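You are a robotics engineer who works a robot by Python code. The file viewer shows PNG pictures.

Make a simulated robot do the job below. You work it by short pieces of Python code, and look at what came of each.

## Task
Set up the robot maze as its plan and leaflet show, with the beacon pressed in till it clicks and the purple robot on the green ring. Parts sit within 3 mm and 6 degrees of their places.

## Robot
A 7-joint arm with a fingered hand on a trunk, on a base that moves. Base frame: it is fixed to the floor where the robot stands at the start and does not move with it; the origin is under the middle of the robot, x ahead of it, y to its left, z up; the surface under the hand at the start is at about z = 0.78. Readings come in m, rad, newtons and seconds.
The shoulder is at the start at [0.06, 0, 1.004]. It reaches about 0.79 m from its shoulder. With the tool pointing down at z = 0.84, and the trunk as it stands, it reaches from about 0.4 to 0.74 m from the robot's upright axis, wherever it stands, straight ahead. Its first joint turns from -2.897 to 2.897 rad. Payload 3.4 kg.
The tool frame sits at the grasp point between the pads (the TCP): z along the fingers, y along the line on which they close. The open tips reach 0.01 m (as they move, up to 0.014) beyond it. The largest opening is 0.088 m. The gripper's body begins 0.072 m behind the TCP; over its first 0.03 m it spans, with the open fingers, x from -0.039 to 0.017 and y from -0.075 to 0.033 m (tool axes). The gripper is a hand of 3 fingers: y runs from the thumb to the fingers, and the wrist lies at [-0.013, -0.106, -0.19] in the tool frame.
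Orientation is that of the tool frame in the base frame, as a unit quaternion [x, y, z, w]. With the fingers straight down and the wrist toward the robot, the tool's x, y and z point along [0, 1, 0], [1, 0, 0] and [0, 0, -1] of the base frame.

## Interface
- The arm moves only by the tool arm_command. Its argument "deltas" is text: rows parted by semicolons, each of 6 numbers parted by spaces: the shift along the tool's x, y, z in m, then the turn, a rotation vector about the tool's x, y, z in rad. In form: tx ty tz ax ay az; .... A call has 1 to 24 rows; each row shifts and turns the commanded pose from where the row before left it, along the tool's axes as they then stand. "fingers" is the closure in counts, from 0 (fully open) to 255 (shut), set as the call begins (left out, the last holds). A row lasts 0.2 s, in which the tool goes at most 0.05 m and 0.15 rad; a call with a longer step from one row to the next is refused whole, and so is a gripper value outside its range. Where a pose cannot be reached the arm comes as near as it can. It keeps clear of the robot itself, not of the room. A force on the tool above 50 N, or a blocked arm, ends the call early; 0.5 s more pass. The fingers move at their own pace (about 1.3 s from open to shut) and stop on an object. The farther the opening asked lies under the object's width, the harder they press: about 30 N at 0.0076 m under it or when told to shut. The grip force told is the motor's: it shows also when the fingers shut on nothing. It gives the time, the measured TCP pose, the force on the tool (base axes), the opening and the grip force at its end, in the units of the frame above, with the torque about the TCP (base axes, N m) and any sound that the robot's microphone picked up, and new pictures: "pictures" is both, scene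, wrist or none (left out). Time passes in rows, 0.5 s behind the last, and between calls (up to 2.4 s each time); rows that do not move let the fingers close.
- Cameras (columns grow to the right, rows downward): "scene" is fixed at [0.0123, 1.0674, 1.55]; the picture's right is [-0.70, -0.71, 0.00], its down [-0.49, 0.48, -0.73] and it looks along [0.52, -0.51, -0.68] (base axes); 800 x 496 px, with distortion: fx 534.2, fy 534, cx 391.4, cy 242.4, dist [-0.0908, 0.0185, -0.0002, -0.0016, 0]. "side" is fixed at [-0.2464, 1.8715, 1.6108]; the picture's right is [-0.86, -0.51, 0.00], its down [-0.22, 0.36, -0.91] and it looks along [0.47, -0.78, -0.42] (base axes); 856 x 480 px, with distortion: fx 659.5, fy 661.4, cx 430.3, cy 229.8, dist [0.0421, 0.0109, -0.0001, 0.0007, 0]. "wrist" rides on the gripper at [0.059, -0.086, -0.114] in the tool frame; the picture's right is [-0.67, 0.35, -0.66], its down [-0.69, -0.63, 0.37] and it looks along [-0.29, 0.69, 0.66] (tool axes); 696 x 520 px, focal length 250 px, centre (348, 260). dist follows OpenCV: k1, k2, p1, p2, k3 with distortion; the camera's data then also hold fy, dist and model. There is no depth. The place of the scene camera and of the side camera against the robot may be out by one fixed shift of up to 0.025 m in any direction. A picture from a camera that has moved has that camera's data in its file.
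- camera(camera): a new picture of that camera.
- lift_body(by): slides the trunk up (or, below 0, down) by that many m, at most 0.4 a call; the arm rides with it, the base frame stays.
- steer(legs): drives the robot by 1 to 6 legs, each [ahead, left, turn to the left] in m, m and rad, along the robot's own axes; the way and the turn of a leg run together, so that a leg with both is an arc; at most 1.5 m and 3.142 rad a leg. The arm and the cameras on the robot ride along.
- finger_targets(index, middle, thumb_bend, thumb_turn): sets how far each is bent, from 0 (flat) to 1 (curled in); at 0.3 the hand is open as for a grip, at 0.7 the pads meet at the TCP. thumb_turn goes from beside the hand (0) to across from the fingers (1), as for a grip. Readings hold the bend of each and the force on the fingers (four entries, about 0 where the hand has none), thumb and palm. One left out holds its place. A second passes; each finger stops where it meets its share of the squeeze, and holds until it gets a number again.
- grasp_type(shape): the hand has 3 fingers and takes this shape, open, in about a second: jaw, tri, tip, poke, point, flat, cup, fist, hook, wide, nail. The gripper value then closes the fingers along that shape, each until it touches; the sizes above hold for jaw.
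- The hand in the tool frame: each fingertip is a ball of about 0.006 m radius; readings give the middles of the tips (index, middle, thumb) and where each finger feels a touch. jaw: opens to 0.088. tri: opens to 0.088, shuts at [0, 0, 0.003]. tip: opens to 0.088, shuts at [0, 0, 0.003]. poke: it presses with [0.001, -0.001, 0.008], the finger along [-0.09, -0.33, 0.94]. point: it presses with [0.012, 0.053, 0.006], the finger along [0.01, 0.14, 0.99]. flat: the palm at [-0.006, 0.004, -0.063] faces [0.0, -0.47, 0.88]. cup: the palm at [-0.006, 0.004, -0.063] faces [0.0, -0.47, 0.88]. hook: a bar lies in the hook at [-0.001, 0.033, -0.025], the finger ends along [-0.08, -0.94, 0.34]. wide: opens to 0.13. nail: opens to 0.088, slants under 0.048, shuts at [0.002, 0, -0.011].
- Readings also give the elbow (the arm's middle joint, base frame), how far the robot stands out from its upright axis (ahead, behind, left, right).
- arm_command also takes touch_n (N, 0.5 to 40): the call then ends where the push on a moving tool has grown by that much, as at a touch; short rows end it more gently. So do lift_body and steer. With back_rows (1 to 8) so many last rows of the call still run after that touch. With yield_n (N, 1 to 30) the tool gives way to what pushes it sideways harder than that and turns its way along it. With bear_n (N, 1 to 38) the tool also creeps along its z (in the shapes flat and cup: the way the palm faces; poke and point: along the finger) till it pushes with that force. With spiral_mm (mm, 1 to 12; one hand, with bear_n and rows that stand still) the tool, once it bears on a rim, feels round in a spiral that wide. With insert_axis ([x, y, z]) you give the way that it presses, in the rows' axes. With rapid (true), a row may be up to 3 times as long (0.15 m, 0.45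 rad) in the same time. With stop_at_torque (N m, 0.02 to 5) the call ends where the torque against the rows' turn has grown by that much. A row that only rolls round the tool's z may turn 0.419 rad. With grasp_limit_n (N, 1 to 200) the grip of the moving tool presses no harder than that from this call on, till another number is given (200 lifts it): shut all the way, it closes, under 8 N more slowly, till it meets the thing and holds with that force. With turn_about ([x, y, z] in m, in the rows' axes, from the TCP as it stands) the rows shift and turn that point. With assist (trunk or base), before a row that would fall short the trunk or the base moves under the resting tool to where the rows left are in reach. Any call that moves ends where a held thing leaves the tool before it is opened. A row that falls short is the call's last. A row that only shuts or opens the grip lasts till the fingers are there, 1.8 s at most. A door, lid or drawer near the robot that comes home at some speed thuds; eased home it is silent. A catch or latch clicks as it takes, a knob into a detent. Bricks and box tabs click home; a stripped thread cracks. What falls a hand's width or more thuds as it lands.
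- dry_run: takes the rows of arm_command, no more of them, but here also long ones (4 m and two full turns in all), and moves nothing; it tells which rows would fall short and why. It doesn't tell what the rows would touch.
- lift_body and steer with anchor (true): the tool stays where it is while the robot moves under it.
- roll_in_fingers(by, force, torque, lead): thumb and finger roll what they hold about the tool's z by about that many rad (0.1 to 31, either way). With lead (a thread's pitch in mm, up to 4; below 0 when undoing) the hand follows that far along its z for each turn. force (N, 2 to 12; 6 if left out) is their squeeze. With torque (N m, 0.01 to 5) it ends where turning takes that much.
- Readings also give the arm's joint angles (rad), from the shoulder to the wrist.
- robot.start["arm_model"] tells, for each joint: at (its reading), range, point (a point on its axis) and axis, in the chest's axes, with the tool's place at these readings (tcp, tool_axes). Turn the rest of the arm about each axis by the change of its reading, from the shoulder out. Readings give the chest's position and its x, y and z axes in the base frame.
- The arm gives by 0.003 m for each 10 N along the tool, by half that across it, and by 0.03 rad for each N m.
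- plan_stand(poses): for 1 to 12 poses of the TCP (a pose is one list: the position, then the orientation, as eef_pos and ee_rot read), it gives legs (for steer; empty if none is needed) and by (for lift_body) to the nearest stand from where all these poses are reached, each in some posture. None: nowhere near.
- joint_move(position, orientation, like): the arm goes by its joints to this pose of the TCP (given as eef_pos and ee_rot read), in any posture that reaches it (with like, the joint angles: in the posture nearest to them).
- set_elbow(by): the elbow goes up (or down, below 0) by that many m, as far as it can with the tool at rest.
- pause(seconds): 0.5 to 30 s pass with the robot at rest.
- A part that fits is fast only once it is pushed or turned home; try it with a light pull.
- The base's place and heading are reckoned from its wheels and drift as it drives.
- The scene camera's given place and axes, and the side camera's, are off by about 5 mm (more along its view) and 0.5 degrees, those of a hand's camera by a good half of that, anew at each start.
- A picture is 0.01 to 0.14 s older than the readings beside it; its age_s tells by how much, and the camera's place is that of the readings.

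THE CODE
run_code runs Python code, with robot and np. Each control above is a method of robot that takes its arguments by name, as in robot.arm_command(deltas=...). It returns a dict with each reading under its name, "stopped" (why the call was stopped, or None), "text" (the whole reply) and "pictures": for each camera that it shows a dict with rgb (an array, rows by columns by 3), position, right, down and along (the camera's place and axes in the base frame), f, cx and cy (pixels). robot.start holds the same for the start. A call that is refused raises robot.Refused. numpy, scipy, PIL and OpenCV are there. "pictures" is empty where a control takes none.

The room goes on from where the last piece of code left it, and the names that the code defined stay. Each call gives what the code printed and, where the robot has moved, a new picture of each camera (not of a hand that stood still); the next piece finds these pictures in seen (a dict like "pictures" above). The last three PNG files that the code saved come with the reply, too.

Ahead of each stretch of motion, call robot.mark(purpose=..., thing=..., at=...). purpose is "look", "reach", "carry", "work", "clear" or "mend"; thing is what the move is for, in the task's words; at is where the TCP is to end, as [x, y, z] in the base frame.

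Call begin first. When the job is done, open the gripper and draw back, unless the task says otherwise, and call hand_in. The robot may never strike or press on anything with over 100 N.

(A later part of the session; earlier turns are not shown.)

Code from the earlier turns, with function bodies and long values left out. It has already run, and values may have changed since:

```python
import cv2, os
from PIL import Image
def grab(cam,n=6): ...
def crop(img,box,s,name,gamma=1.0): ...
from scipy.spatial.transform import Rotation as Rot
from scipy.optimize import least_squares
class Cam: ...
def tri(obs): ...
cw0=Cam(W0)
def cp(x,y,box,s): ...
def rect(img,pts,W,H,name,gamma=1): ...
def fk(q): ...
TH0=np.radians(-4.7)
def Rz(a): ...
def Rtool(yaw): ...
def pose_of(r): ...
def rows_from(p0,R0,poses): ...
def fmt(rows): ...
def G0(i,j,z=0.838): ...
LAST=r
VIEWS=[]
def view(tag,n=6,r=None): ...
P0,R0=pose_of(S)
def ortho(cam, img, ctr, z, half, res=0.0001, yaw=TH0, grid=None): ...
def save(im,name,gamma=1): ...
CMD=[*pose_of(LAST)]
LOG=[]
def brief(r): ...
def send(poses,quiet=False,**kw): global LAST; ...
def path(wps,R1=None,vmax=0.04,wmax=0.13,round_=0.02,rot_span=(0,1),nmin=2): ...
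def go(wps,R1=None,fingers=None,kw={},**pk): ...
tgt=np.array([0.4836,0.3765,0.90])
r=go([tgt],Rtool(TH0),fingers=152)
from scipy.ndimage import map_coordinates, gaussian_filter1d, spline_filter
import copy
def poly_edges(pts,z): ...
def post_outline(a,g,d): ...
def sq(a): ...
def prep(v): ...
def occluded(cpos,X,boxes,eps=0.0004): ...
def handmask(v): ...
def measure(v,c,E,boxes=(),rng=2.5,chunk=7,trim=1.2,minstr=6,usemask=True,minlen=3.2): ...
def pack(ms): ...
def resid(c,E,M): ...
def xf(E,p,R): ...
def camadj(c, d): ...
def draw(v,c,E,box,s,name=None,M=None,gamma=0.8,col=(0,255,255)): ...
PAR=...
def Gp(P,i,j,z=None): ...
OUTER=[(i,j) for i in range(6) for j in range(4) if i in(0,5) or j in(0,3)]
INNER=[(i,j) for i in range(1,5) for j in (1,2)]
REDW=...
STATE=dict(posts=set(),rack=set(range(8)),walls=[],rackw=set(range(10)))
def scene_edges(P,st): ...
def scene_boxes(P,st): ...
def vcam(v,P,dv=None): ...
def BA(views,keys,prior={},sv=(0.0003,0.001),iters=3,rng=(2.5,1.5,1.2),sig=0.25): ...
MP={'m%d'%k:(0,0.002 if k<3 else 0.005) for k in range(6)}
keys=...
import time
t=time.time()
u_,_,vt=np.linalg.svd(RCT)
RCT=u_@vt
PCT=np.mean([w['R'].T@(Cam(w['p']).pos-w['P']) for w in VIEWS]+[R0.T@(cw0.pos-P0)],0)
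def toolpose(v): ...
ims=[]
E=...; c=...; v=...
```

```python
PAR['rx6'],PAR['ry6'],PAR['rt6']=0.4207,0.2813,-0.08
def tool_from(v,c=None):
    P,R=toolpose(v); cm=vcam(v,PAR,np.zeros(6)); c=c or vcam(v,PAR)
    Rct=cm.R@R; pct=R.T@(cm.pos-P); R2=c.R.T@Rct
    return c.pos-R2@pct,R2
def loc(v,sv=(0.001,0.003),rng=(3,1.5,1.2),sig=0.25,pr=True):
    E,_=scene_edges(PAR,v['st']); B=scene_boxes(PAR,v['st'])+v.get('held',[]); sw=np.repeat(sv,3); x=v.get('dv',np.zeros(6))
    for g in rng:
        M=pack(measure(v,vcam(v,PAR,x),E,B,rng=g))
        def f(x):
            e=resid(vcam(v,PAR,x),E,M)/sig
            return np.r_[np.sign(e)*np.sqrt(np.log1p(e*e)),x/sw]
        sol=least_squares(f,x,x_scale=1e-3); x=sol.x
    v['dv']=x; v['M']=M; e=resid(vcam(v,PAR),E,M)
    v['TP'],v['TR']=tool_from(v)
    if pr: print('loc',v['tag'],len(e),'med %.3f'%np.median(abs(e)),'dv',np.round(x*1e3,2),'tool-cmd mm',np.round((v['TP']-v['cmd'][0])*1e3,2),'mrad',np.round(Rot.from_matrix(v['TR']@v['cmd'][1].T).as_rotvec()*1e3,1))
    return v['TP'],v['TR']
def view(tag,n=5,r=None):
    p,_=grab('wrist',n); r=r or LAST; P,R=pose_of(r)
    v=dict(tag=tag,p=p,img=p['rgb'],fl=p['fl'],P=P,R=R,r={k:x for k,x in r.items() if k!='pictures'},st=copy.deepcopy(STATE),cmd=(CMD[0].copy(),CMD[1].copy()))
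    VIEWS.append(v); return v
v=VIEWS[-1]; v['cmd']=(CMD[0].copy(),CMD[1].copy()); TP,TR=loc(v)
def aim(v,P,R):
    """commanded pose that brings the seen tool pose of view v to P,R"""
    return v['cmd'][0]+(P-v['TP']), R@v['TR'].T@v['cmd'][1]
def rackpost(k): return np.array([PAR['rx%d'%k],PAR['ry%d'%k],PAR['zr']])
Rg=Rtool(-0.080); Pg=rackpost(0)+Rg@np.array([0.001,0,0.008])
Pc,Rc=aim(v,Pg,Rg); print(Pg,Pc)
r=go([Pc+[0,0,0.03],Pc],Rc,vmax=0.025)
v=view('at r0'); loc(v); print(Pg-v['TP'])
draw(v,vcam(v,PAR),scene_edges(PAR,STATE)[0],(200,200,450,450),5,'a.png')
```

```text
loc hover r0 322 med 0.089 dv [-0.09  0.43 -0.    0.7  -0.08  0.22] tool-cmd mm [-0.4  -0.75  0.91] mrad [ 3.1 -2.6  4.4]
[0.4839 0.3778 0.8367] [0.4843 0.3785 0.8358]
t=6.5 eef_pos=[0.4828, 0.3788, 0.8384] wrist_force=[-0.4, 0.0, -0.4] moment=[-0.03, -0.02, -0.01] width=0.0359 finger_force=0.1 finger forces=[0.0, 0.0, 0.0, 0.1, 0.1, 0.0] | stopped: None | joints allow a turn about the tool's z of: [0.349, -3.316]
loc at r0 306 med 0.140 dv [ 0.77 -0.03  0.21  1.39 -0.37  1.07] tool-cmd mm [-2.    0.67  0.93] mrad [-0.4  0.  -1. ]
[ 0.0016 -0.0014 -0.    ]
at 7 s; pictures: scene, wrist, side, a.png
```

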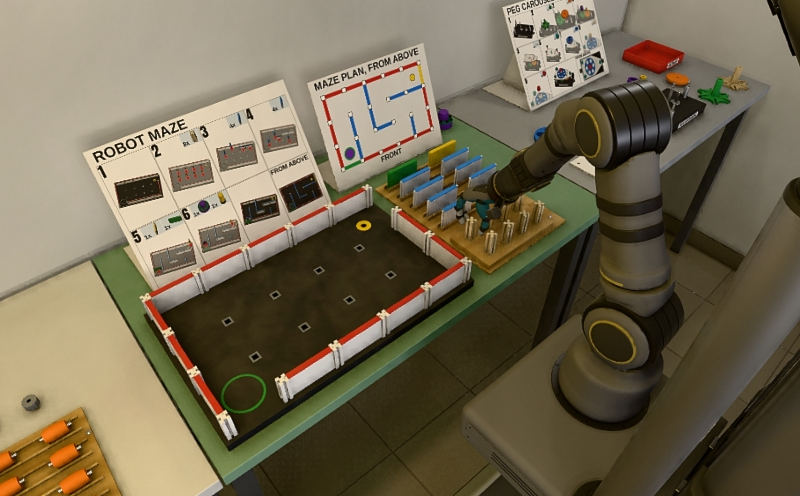

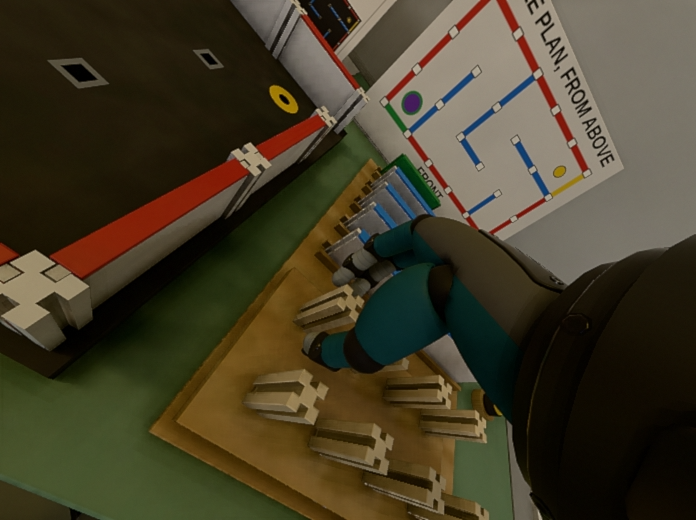

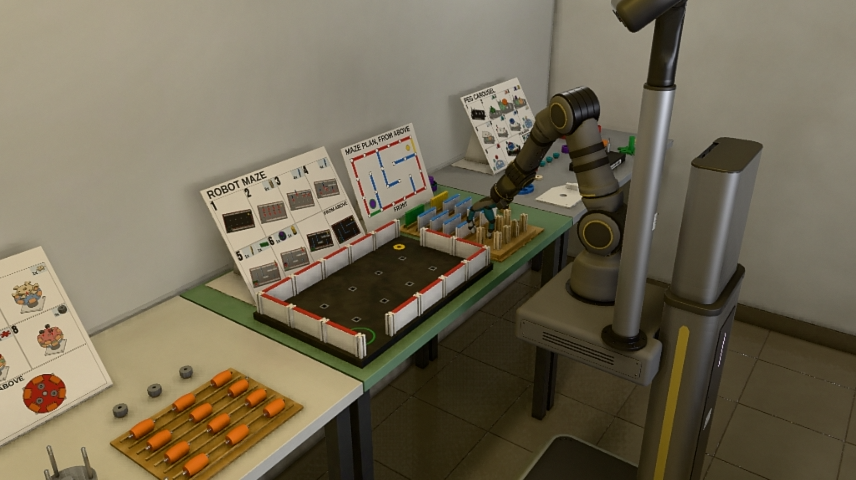

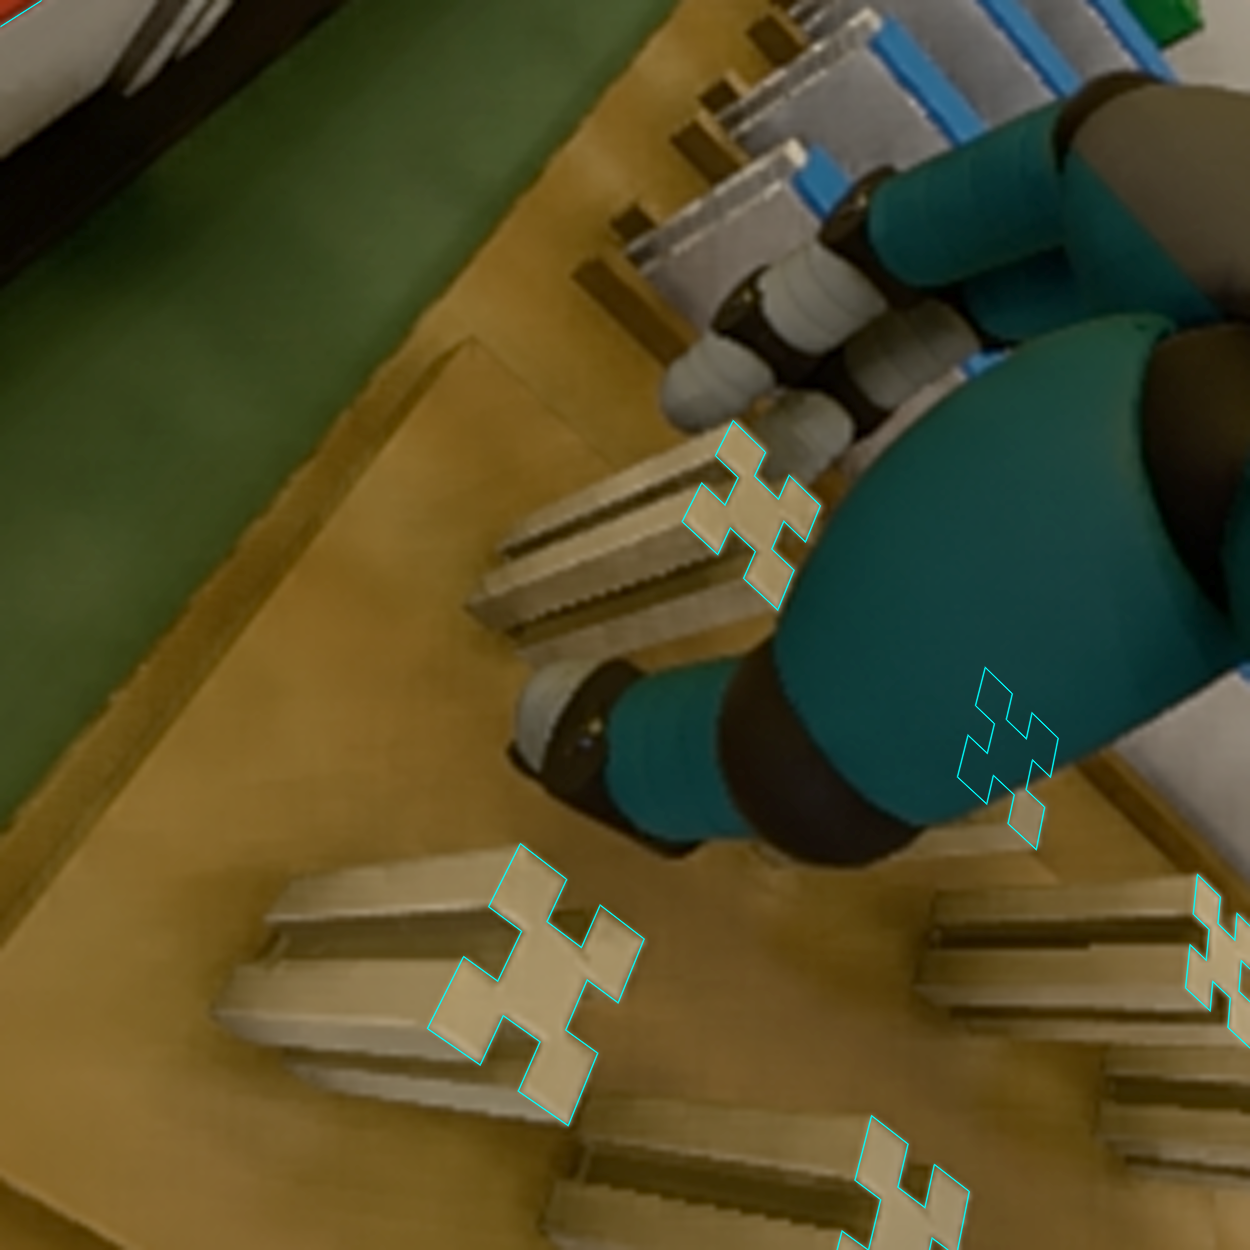

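```python
def wait(n,**kw): return send([(CMD[0].copy(),CMD[1].copy())]*n,**kw)
Pc=CMD[0]+np.array([0.0016,-0.0008,0])
r=send([(Pc,CMD[1])]*4,fingers=255,grasp_limit_n=20)
print(r['text'])
STATE['rack'].discard(0)
v=view('grip r0'); loc(v); print(Pg-v['TP'])
po=poly_edges(post_outline(PAR['a'],PAR['g'],PAR['d']),0)
draw(v,vcam(v,PAR),xf(po,rackpost(0),Rz(-0.08)),(260,230,400,380),8,'a.png')
```

```text
t=8.0 eef_pos=[0.484, 0.3791, 0.8371] wrist_force=[1.2, 1.1, -0.7] moment=[-0.02, -0.06, 0.0] width=0.0123 finger_force=19.9 finger forces=[9.1, 4.3, 0.0, 0.0, 12.9, 0.0] | stopped: None | mean force: [0.16, 0.01, 0.2] / touch: [[0.0053, 0.0066, 0.0042], [-0.0092, 0.007, 0.0026], [0.0002, -0.0098, 0.0024]] / joints allow a turn about the tool's z of: [0.349, -3.316]
t: 8.0
eef_pos: [0.484, 0.3791, 0.8371]
ee_rot: [0.737, 0.676, -0.002, 0.001]
wrist_force: [1.2, 1.1, -0.7]
mean force: [0.16, 0.01, 0.2]
moment: [-0.02, -0.06, 0.0]
width: 0.0123
finger_force: 19.9
shape: jaw
bend: [0.66, 0.66, 0.63, 1.0]
finger forces: [9.1, 4.3, 0.0, 0.0, 12.9, 0.0]
fingertips: [[0.0046, 0.0097, 0.0025], [-0.0093, 0.0119, 0.0028], [-0.0003, -0.0127, 0.0022]]
touch: [[0.0053, 0.0066, 0.0042], [-0.0092, 0.007, 0.0026], [0.0002, -0.0098, 0.0024]]
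joint angles: [-0.049, 0.298, -0.518, 2.199, 1.422, 0.386, -1.698]
elbow: [0.2052, 0.518, 1.2436]
joints allow a turn about the tool's z of: [0.349, -3.316]
trunk travel left (down, up): [-0.477, 0.113]
robot x, y, heading: [0.043, 0.5421, -0.086]
stands out: [0.502, 0.245, 0.268, 0.263]
chest position: [0.0407, 0.5446, 1.0032]
chest axes: [[0.9962, -0.0876, 0.0002], [0.0876, 0.9962, -0.0004], [-0.0002, 0.0004, 1.0]]
loc grip r0 293 med 0.142 dv [ 0.11 -0.82  0.44 -0.23  0.81  1.35] tool-cmd mm [-1.74  1.63  0.69] mrad [-0.4 -0.6 -1.3]
[-0.0003 -0.0016  0.0002]
at 8 s; pictures: scene, wrist, side, a.png
```

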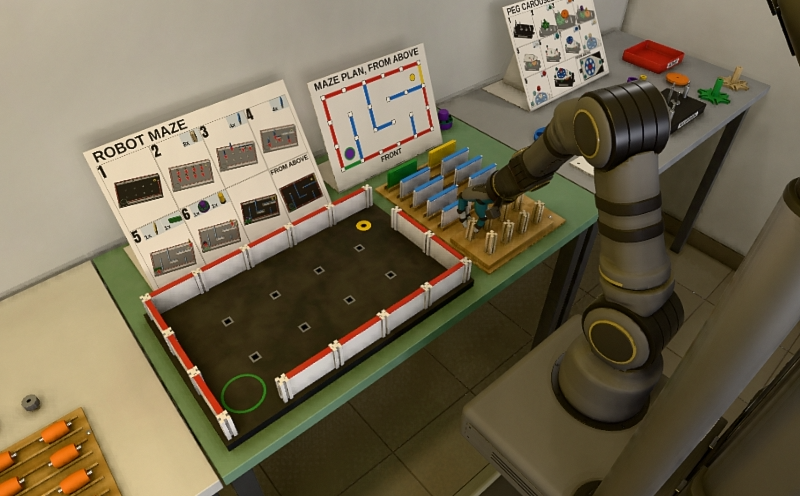

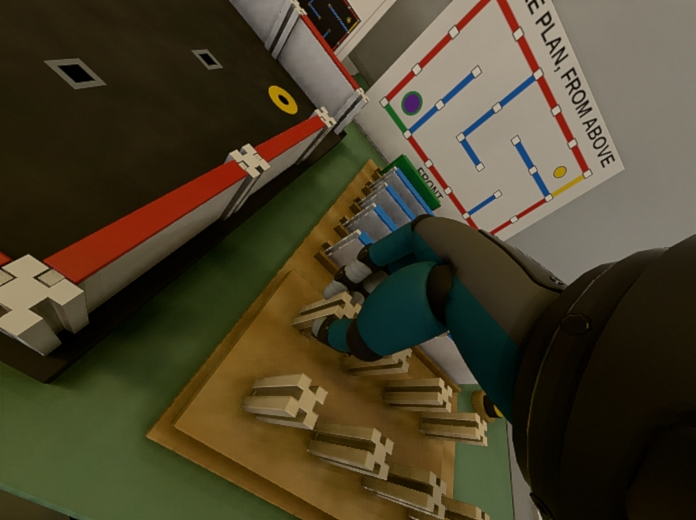

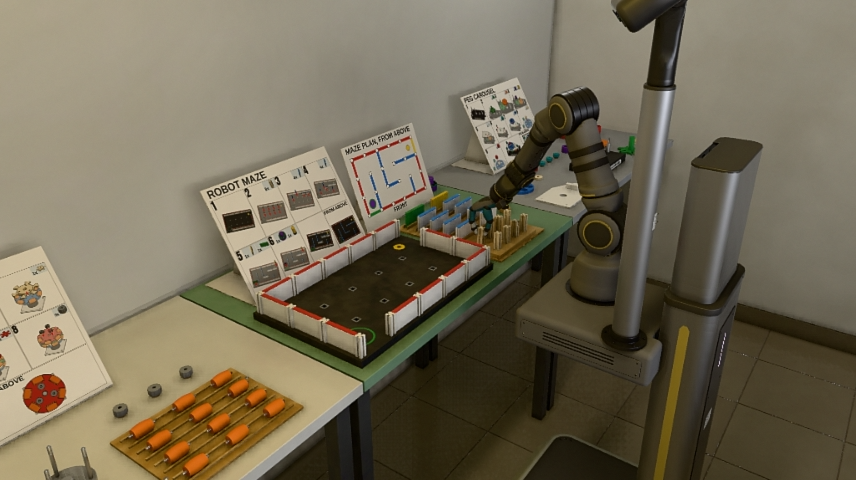

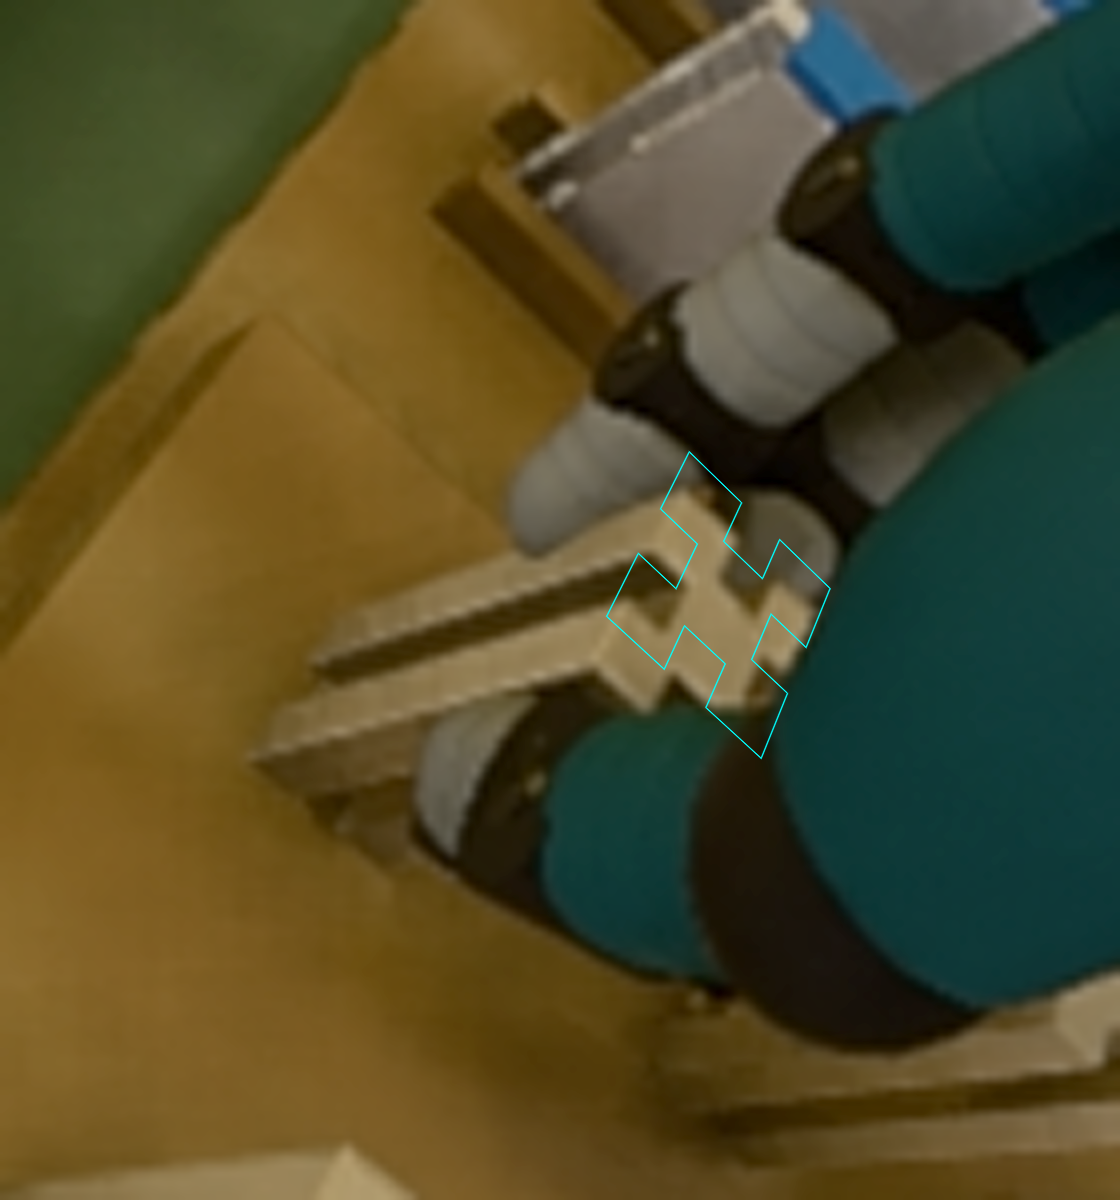

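```python
H=Gp(PAR,4,2)
robot.mark(purpose='carry',thing='first post',at=[H[0],H[1],0.838])
P1=CMD[0].copy()
ps=[(P1+[0,0,dz],CMD[1]) for dz in (0.004,0.012,0.024)]
c0=[CMD[0].copy(),CMD[1].copy()]; CMD[0]=ps[-1][0]
ps+=path([np.r_[P1[:2],0.93],np.r_[H[:2],0.93],np.r_[H[:2],0.872]],round_=0.025)[1:]
CMD[0]=c0[0]
r=send(ps)
v=view('hover 42'); loc(v)
print(r['fingertips'],r.get('touch'))
draw(v,vcam(v,PAR),scene_edges(PAR,STATE)[0],(240,230,400,380),8,'a.png')
```

```text
t=11.3 eef_pos=[0.6245, 0.5628, 0.8716] wrist_force=[0.2, -0.4, -0.3] moment=[-0.02, 0.0, 0.01] width=0.0113 finger_force=20.2 finger forces=[12.1, 6.6, 0.0, 0.0, 18.9, 0.0] | stopped: None | touch: [[0.0037, 0.0072, 0.0033], [-0.0076, 0.0076, 0.003], [0.0007, -0.0089, 0.0017]] / joints allow a turn about the tool's z of: [1.92, -1.92]
loc hover 42 181 med 0.131 dv [-0.77 -1.65 -0.58  0.66  1.26 -1.88] tool-cmd mm [-0.56  0.88  1.58] mrad [-4.9  2.6 -0.8]
[[0.0042, 0.0104, 0.0031], [-0.0086, 0.0092, 0.0024], [0.0003, -0.0121, 0.0022]] [[0.0037, 0.0072, 0.0033], [-0.0076, 0.0076, 0.003], [0.0007, -0.0089, 0.0017]]
at 11 s; pictures: scene, wrist, side, a.png
```

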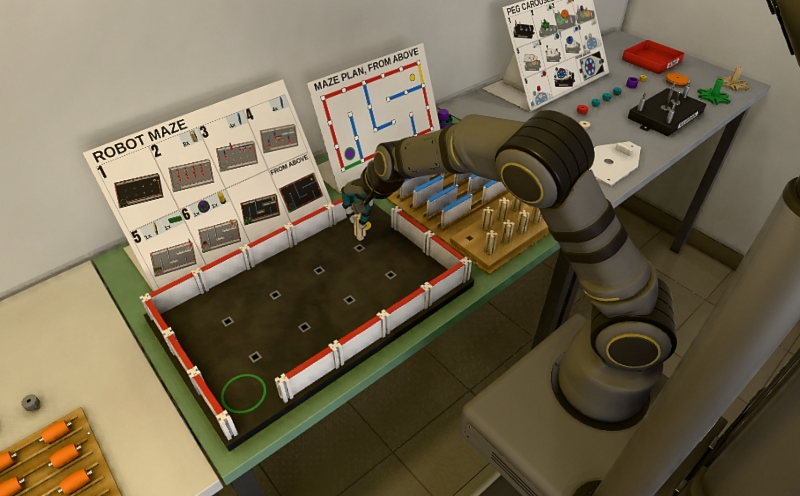

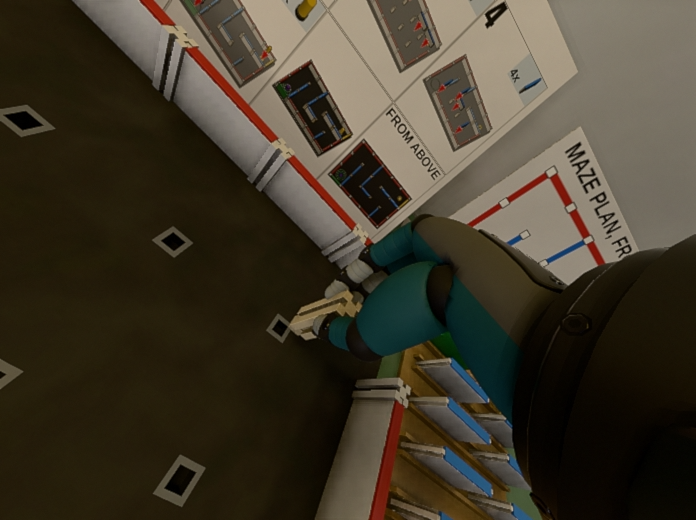

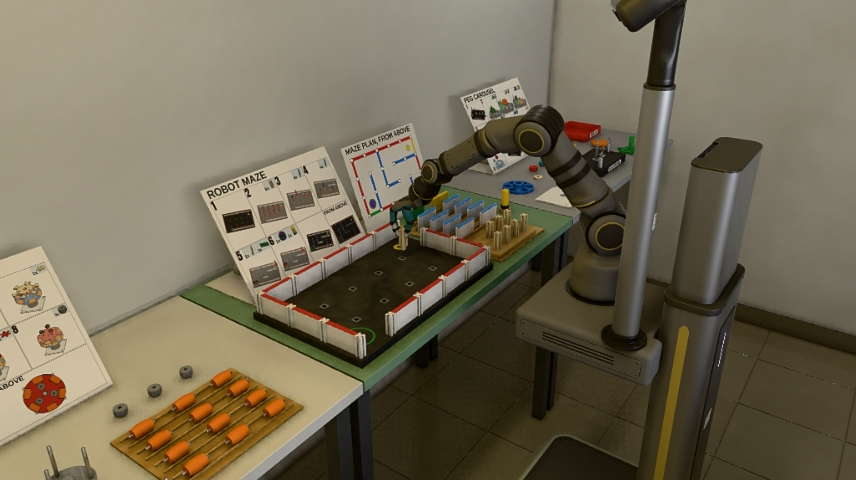

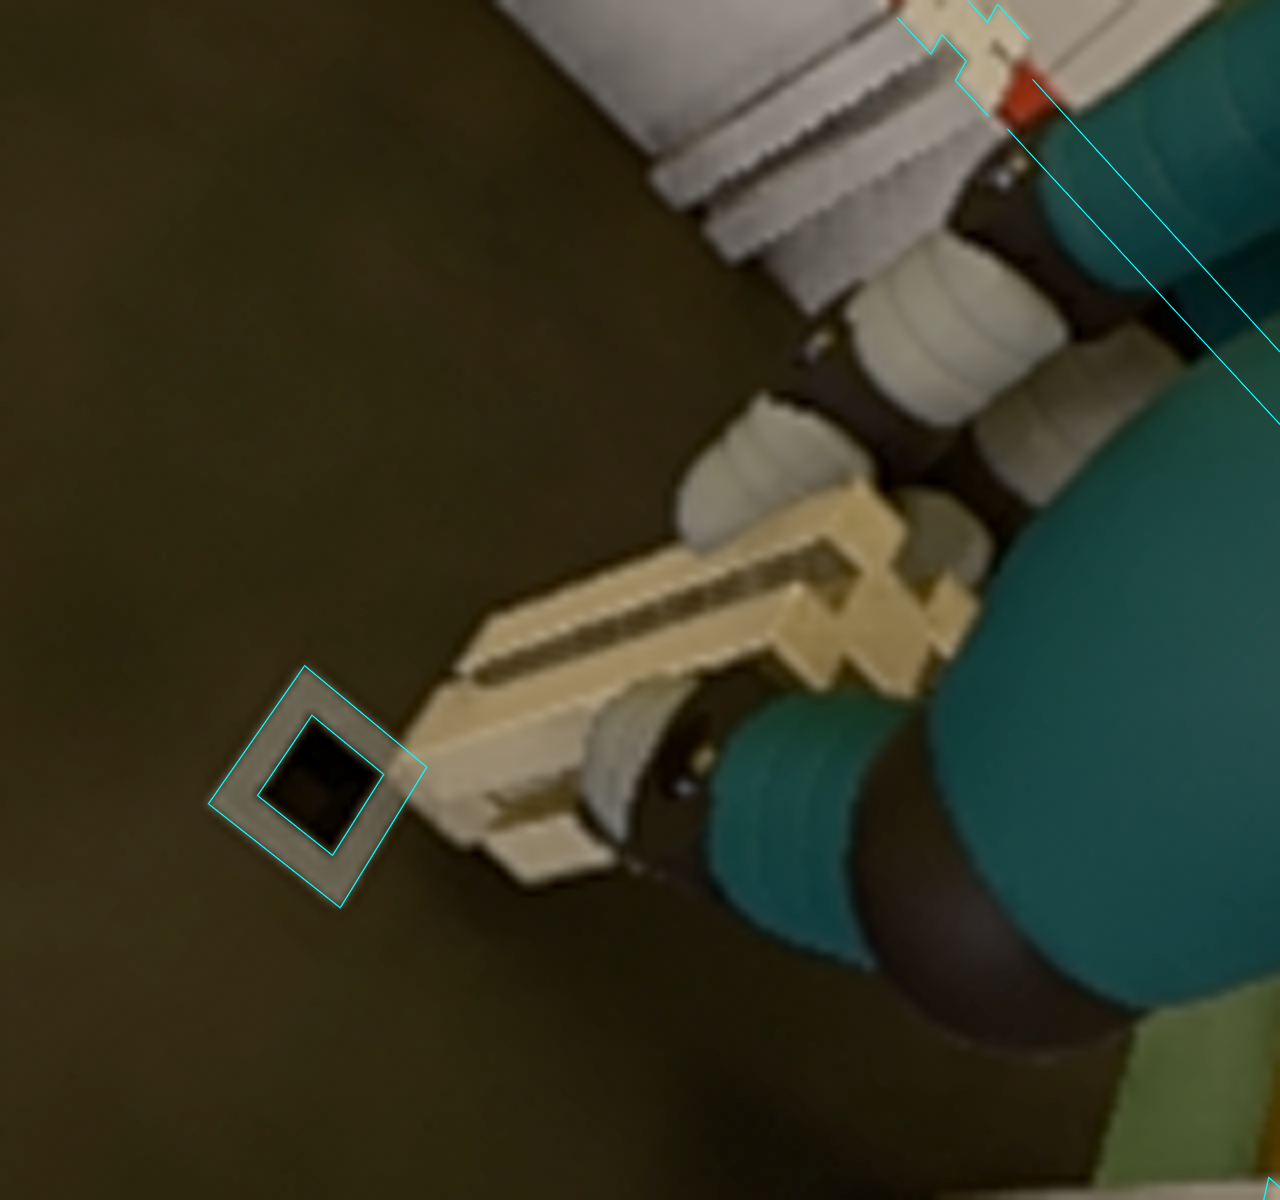

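```python
def post_model(L=0.05,a=None):
    a=a or PAR['a']; g,d=PAR['g'],PAR['d']; o=np.array(post_outline(a,g,d))
    top=poly_edges(o,0); bot=poly_edges(o,-L)
    ver=np.array([[[x,y,0],[x,y,-L]] for x,y in o if max(abs(x),abs(y))>a/2-1e-6])
    E=np.concatenate([top,bot[[k for k in range(20) if k%5 in(0,4)]],ver])
    rb=(a/2-g/2)/2; B=[(np.array([sx*(a/2-rb),sy*(a/2-rb),-L/2]),(rb,rb,L/2)) for sx in(-1,1) for sy in(-1,1)]+[(np.array([0,0,-L/2]),(a/2-d,a/2-d,L/2))]
    return E,B
def closedmask():
    m=np.zeros((520,696),np.uint8)
    def P_(pts): return np.round(np.array([cp(x,y,(240,230),8) for x,y in pts])).astype(np.int32)
    cv2.fillPoly(m,[P_([(570,770),(588,700),(640,668),(700,660),(770,648),(820,680),(900,685),(925,660),(975,580),(1100,430),(1600,400),(1600,1200),(900,1100),(700,930),(600,860)])],1)
    cv2.fillPoly(m,[P_([(660,530),(680,450),(760,380),(800,400),(790,500),(700,565)])],1)
    return m
def fit_obj(v,c,model,p,R,mask=None,rng=(4,2.5,1.5,1.2),prior=None,extra=None,sig=0.25,boxes=[],minstr=5,chunk=7,pr=True):
    """fit pose (and extra sizes) of an object; prior(p,R)->residuals"""
    vv=v
    if mask is not None: prep(v); vv=dict(v); vv['hm']=mask
    ex=np.array(extra if extra is not None else [],float)
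    for g in rng:
        E,B=model(*ex); M=pack(measure(vv,c,xf(E,p,R),[(p+R@b,R,h) for b,h in B]+list(boxes),rng=g,minstr=minstr,chunk=chunk))
        def un(x): return p+x[:3],Rot.from_rotvec(x[3:6]).as_matrix()@R,ex+x[6:]
        def f(x):
            p2,R2,e2=un(x); e=resid(c,xf(model(*e2)[0] if len(e2) else E,p2,R2),M)/(sig*max(1,g/1.5))
            return np.r_[np.sign(e)*np.sqrt(np.log1p(e*e)),prior(p2,R2) if prior else [],x[:3]/0.01,x[3:6]/0.3,x[6:]/0.005]
        sol=least_squares(f,np.zeros(6+len(ex)),x_scale=1e-3); p,R,ex=un(sol.x)
    sd=np.sqrt(np.diag(np.linalg.pinv(sol.jac.T@sol.jac))); e=resid(c,xf(model(*ex)[0],p,R),M)
    if pr: print('fit n',len(e),'med %.3f'%np.median(abs(e)),'sd',np.round(sd*1e3,2),'extra',ex)
    return p,R,ex,M
def visible_edges(c,E,B,n=12):
    s=np.linspace(0,1,n+1); X=E[:,0][:,None]+s[None,:,None]*(E[:,1]-E[:,0])[:,None]
    S_=np.stack([X[:,:-1],X[:,1:]],2).reshape(-1,2,3); return S_[~occluded(c.pos,S_.mean(1),B)]
def show_obj(v,c,model,p,R,ex,box,s,name=None,M=None):
    E,B=model(*ex); return draw(v,c,visible_edges(c,xf(E,p,R),[(p+R@b,R,h) for b,h in B]),box,s,name,M)
def init_from_pts(c,pts3,uv,p,R,prior=None):
    def f(x):
        p2,R2=p+x[:3],Rot.from_rotvec(x[3:]).as_matrix()@R
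        return np.r_[(c.proj(np.array(pts3)@R2.T+p2)-uv).ravel(),prior(p2,R2) if prior else []]
    x=least_squares(f,np.zeros(6),x_scale=1e-3).x; print(np.round(f(x),1))
    return p+x[:3],Rot.from_rotvec(x[3:]).as_matrix()@R
v=VIEWS[-1]; c=vcam(v,PAR); TP,TR=v['TP'],v['TR']; h=0.0081
zprior=lambda p,R:[((TR.T@(p-TP))[2]+0.008)/0.0005]
pts=[(h,h,0),(-h,h,0),(h,h,-.05),(-h,h,-.05),(-h,-h,-.05),(h,-h,0)]
uv=np.array([cp(x,y,(240,230),8) for x,y in [(858,478),(772,640),(490,615),(390,770),(527,886),(982,608)]])
p,R=init_from_pts(c,pts,uv,TP+[0,0,.008],Rz(-0.08),zprior)
CM=closedmask()
p,R,ex,M=fit_obj(v,c,post_model,p,R,CM,rng=(1.5,1.2,1.2),prior=zprior,extra=[0.05])
print('in tool',TR.T@(p-TP),'rot vs board deg',np.degrees(Rot.from_matrix(R@Rz(PAR['bth']).T).as_rotvec()),'foot',p+R@[0,0,-ex[0]],'hole',H)
show_obj(v,c,post_model,p,R,ex,(270,265,380,355),12,'a.png',M)
a1,_=grab('scene',6); a2,_=grab('side',6)
crop(a1['rgb'],(330,190,400,260),14,'b.png',0.8); crop(a2['rgb'],(370,200,440,270),14,'c.png',0.8)
```

```text
[-0.6 -0.4 -0.  -0.  -0.7  1.   0.5 -0.4 -0.1 -0.8  0.8  0.6 -0. ]
fit n 38 med 0.165 sd [ 0.37  0.29  0.45 13.2  13.89 10.11  1.55] extra [0.051]
in tool [-0.0041 -0.0019 -0.008 ] rot vs board deg [ 1.5156 -0.7252 -2.144 ] foot [0.6216 0.5597 0.8306] hole [0.6237 0.5614 0.7965]
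at 11 s; pictures: a.png, b.png, c.png
```

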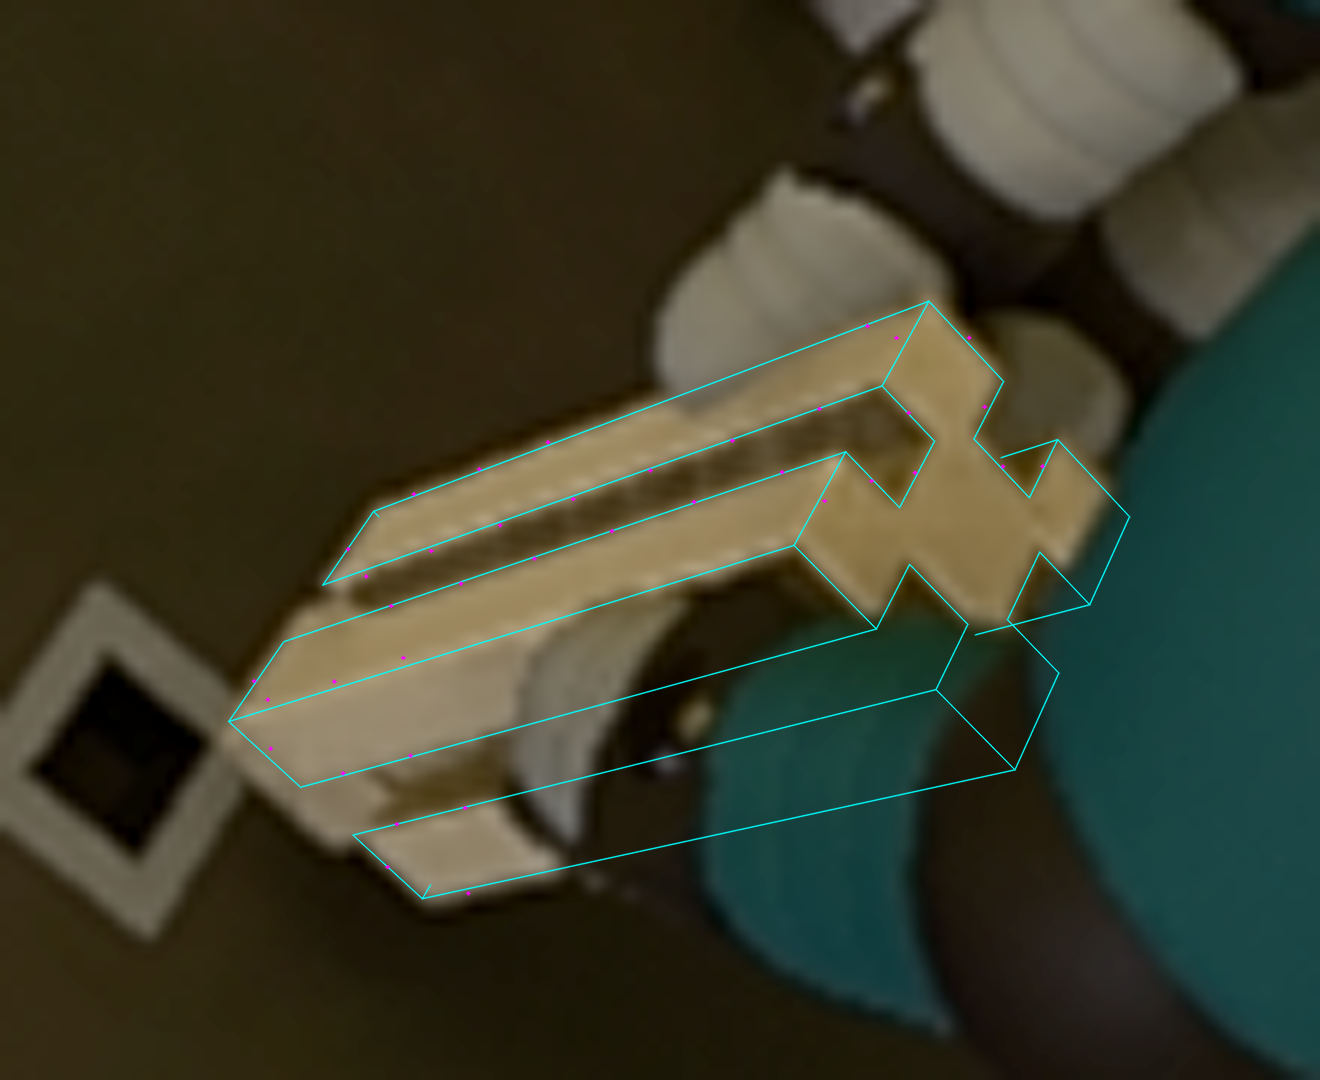

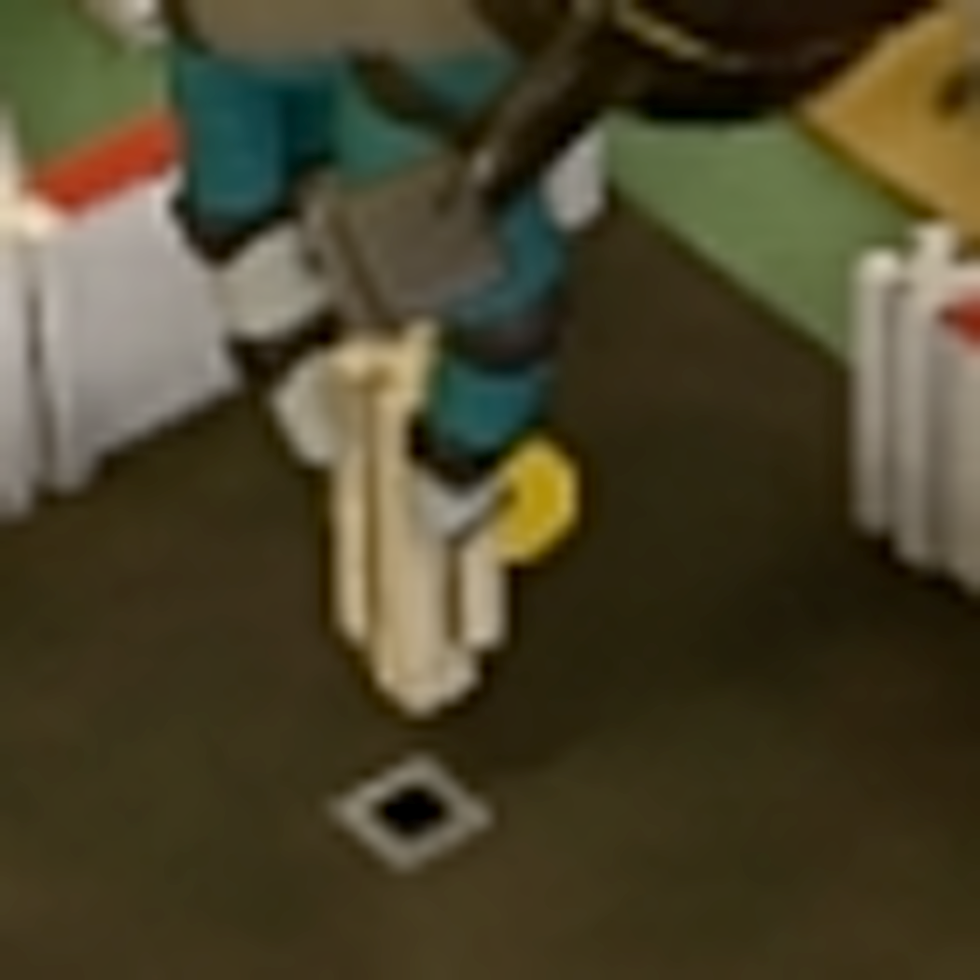

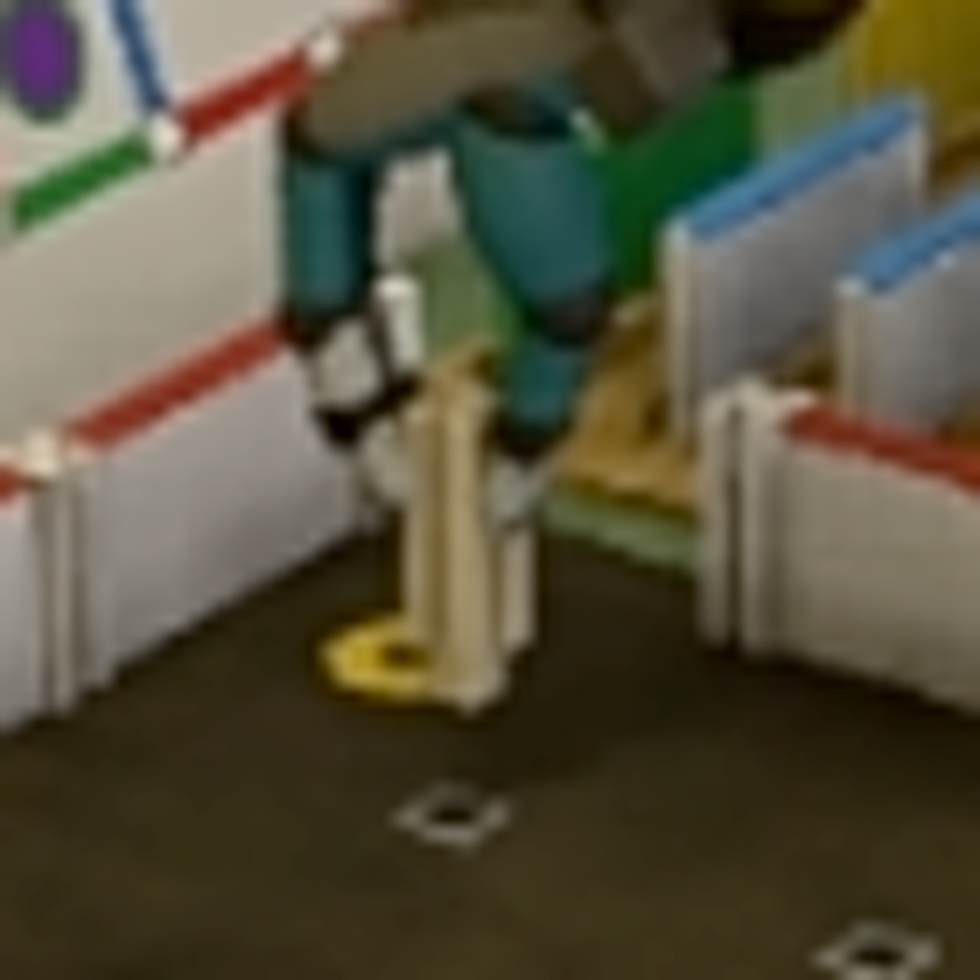

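```python
def post_model2(L=0.05,pw=0.009,pl=0.012):
    E,B=post_model(L)
    o=np.array(sq(pw)); bot=poly_edges(o,-L-pl); ver=np.array([[[x,y,-L],[x,y,-L-pl]] for x,y in o])
    return np.concatenate([E,bot,ver]),B+[(np.array([0,0,-L-pl/2]),(pw/2,pw/2,pl/2))]
ims=[]
for pl in (0.010,0.012,0.014):
    p2,R2,ex,M=fit_obj(v,c,post_model2,p,R,CM,rng=(2,1.2,1.2),prior=zprior,extra=[0.05,0.009,pl],chunk=5)
    print('in tool',TR.T@(p2-TP),'rot vs board deg',np.degrees(Rot.from_matrix(R2@Rz(PAR['bth']).T).as_rotvec()),'tip',p2+R2@[0,0,-ex[0]-ex[2]],'hole',H)
show_obj(v,c,post_model2,p2,R2,ex,(280,280,370,350),14,'a.png',M)
crop(v['img'],(280,280,370,350),14,'b.png',1.3)
```

```text
fit n 52 med 0.172 sd [ 0.37  0.28  0.44 11.78 12.47  8.92  1.3   1.66  1.9 ] extra [0.0501 0.0084 0.0113]
in tool [-0.0041 -0.0019 -0.008 ] rot vs board deg [ 1.9354 -0.2482 -2.1583] tip [0.6212 0.5605 0.8202] hole [0.6237 0.5614 0.7965]
fit n 52 med 0.174 sd [ 0.37  0.28  0.44 11.79 12.47  8.93  1.3   1.69  1.93] extra [0.0501 0.0083 0.0114]
in tool [-0.0041 -0.0019 -0.008 ] rot vs board deg [ 1.9343 -0.2518 -2.1572] tip [0.6212 0.5605 0.8201] hole [0.6237 0.5614 0.7965]
fit n 52 med 0.170 sd [ 0.37  0.28  0.44 11.78 12.47  8.91  1.29  1.59  1.83] extra [0.0501 0.0087 0.011 ]
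in tool [-0.0041 -0.0019 -0.008 ] rot vs board deg [ 1.9349 -0.2425 -2.1607] tip [0.6212 0.5604 0.8205] hole [0.6237 0.5614 0.7965]
at 11 s; pictures: a.png, b.png
```

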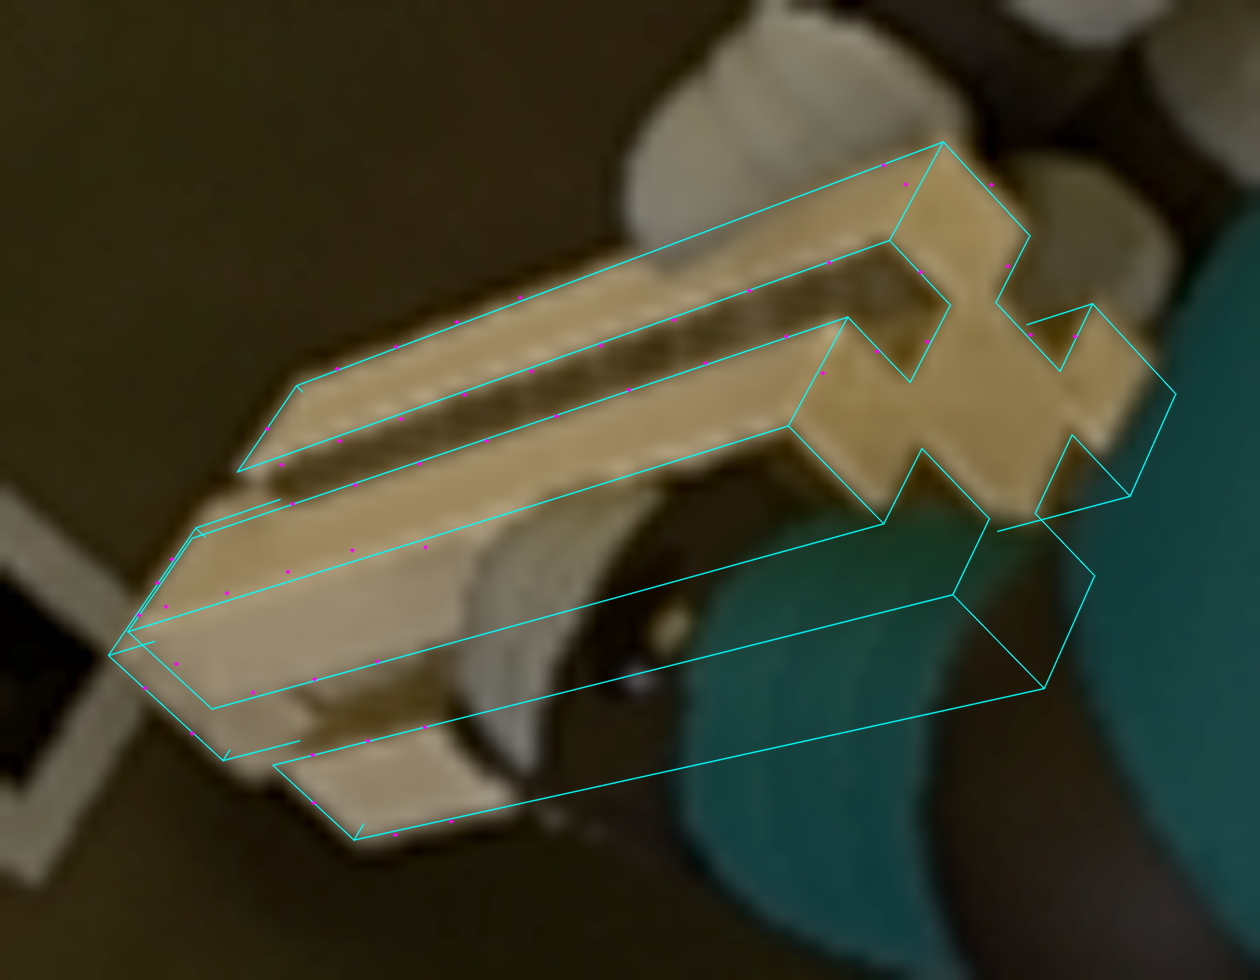

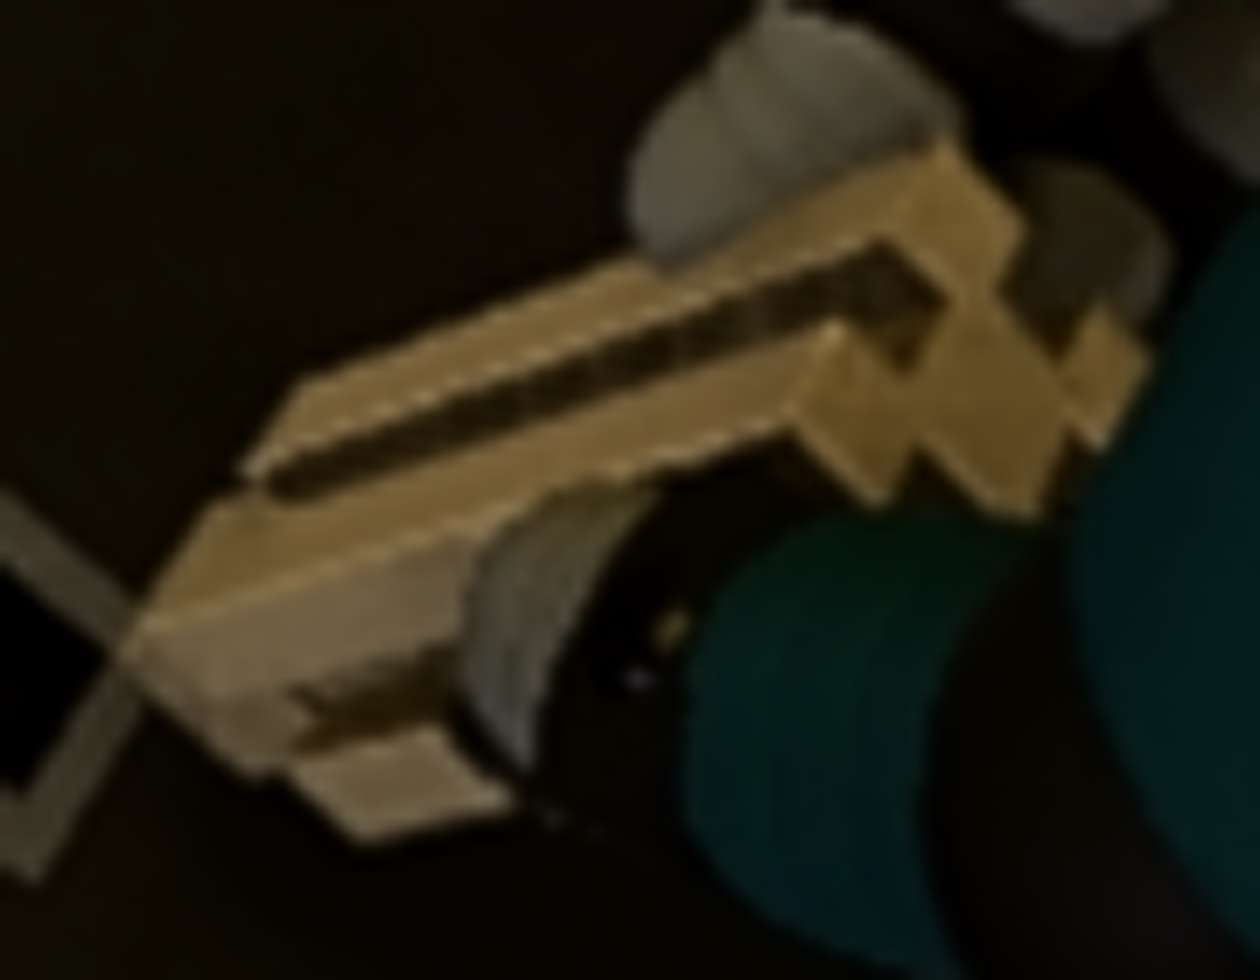

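```python
PL,PW,PG=0.05,0.0094,0.010
PM=post_model2(PL,PW,PG); pmodel=lambda: PM
def fit_post(v,pt,Rt,zt,rng=(2,1.2,1.2),show=None):
    TP,TR=v['TP'],v['TR']; c=vcam(v,PAR)
    zp=lambda p,R:[((TR.T@(p-TP))[2]-zt)/0.0004]
    p,R,_,M=fit_obj(v,c,pmodel,TP+TR@pt,TR@Rt,CM,rng=rng,prior=zp,chunk=5)
    pt,Rt=TR.T@(p-TP),TR.T@R
    print('in tool mm',np.round(pt*1e3,2),'rot vs board deg',np.round(np.degrees(Rot.from_matrix(R@Rz(PAR['bth']).T).as_rotvec()),2),'tip-hole mm',np.round((p+R@[0,0,-PL-PG]-H)*1e3,2))
    if show: show_obj(v,c,pmodel,p,R,[],(270,280,370,355),9,show,M)
    return pt,Rt,p,R
pt,Rt,p,R=fit_post(v,TR.T@(p2-TP),TR.T@R2,-0.0084)
def tool_for(pobj,Robj,pt,Rt):
    R=Robj@Rt.T; return pobj-R@pt,R
Pc,Rc=aim(v,*tool_for(H+[0,0,PL+PG+0.003],Rz(PAR['bth']),pt,Rt))
r=go([Pc+[0,0,0.008],Pc],Rc,vmax=0.012,rot_span=(0,0.7))
v=view('near 42'); loc(v); pt,Rt,p,R=fit_post(v,pt,Rt,-0.0084,show='a.png')
```

```text
fit n 52 med 0.172 sd [0.31 0.24 0.36 3.07 3.71 8.58] extra []
in tool mm [-3.95 -2.2  -8.3 ] rot vs board deg [ 1.95 -0.24 -2.23] tip-hole mm [-2.75 -0.77 25.47]
t=12.4 eef_pos=[0.6259, 0.5648, 0.8496] wrist_force=[-0.5, 0.0, 1.2] moment=[0.03, -0.01, 0.0] width=0.0113 finger_force=19.9 finger forces=[12.2, 6.7, 0.1, 0.0, 18.8, 0.1] | stopped: None | touch: [[0.0041, 0.0077, 0.0024], [-0.0082, 0.0072, 0.0031], [0.0002, -0.0096, 0.0021]] / joints allow a turn about the tool's z of: [1.92, -1.745]
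loc near 42 169 med 0.145 dv [-0.85 -1.61 -0.72  1.66  3.27 -0.61] tool-cmd mm [-1.78  1.37  0.76] mrad [-1.3 -2.2  0.1]
fit n 53 med 0.160 sd [0.31 0.23 0.35 2.78 3.63 7.86] extra []
in tool mm [-3.93 -2.07 -8.31] rot vs board deg [-0.01 -0.28  1.03] tip-hole mm [-0.83  0.46  2.17]
at 12 s; pictures: scene, wrist, side, a.png
```

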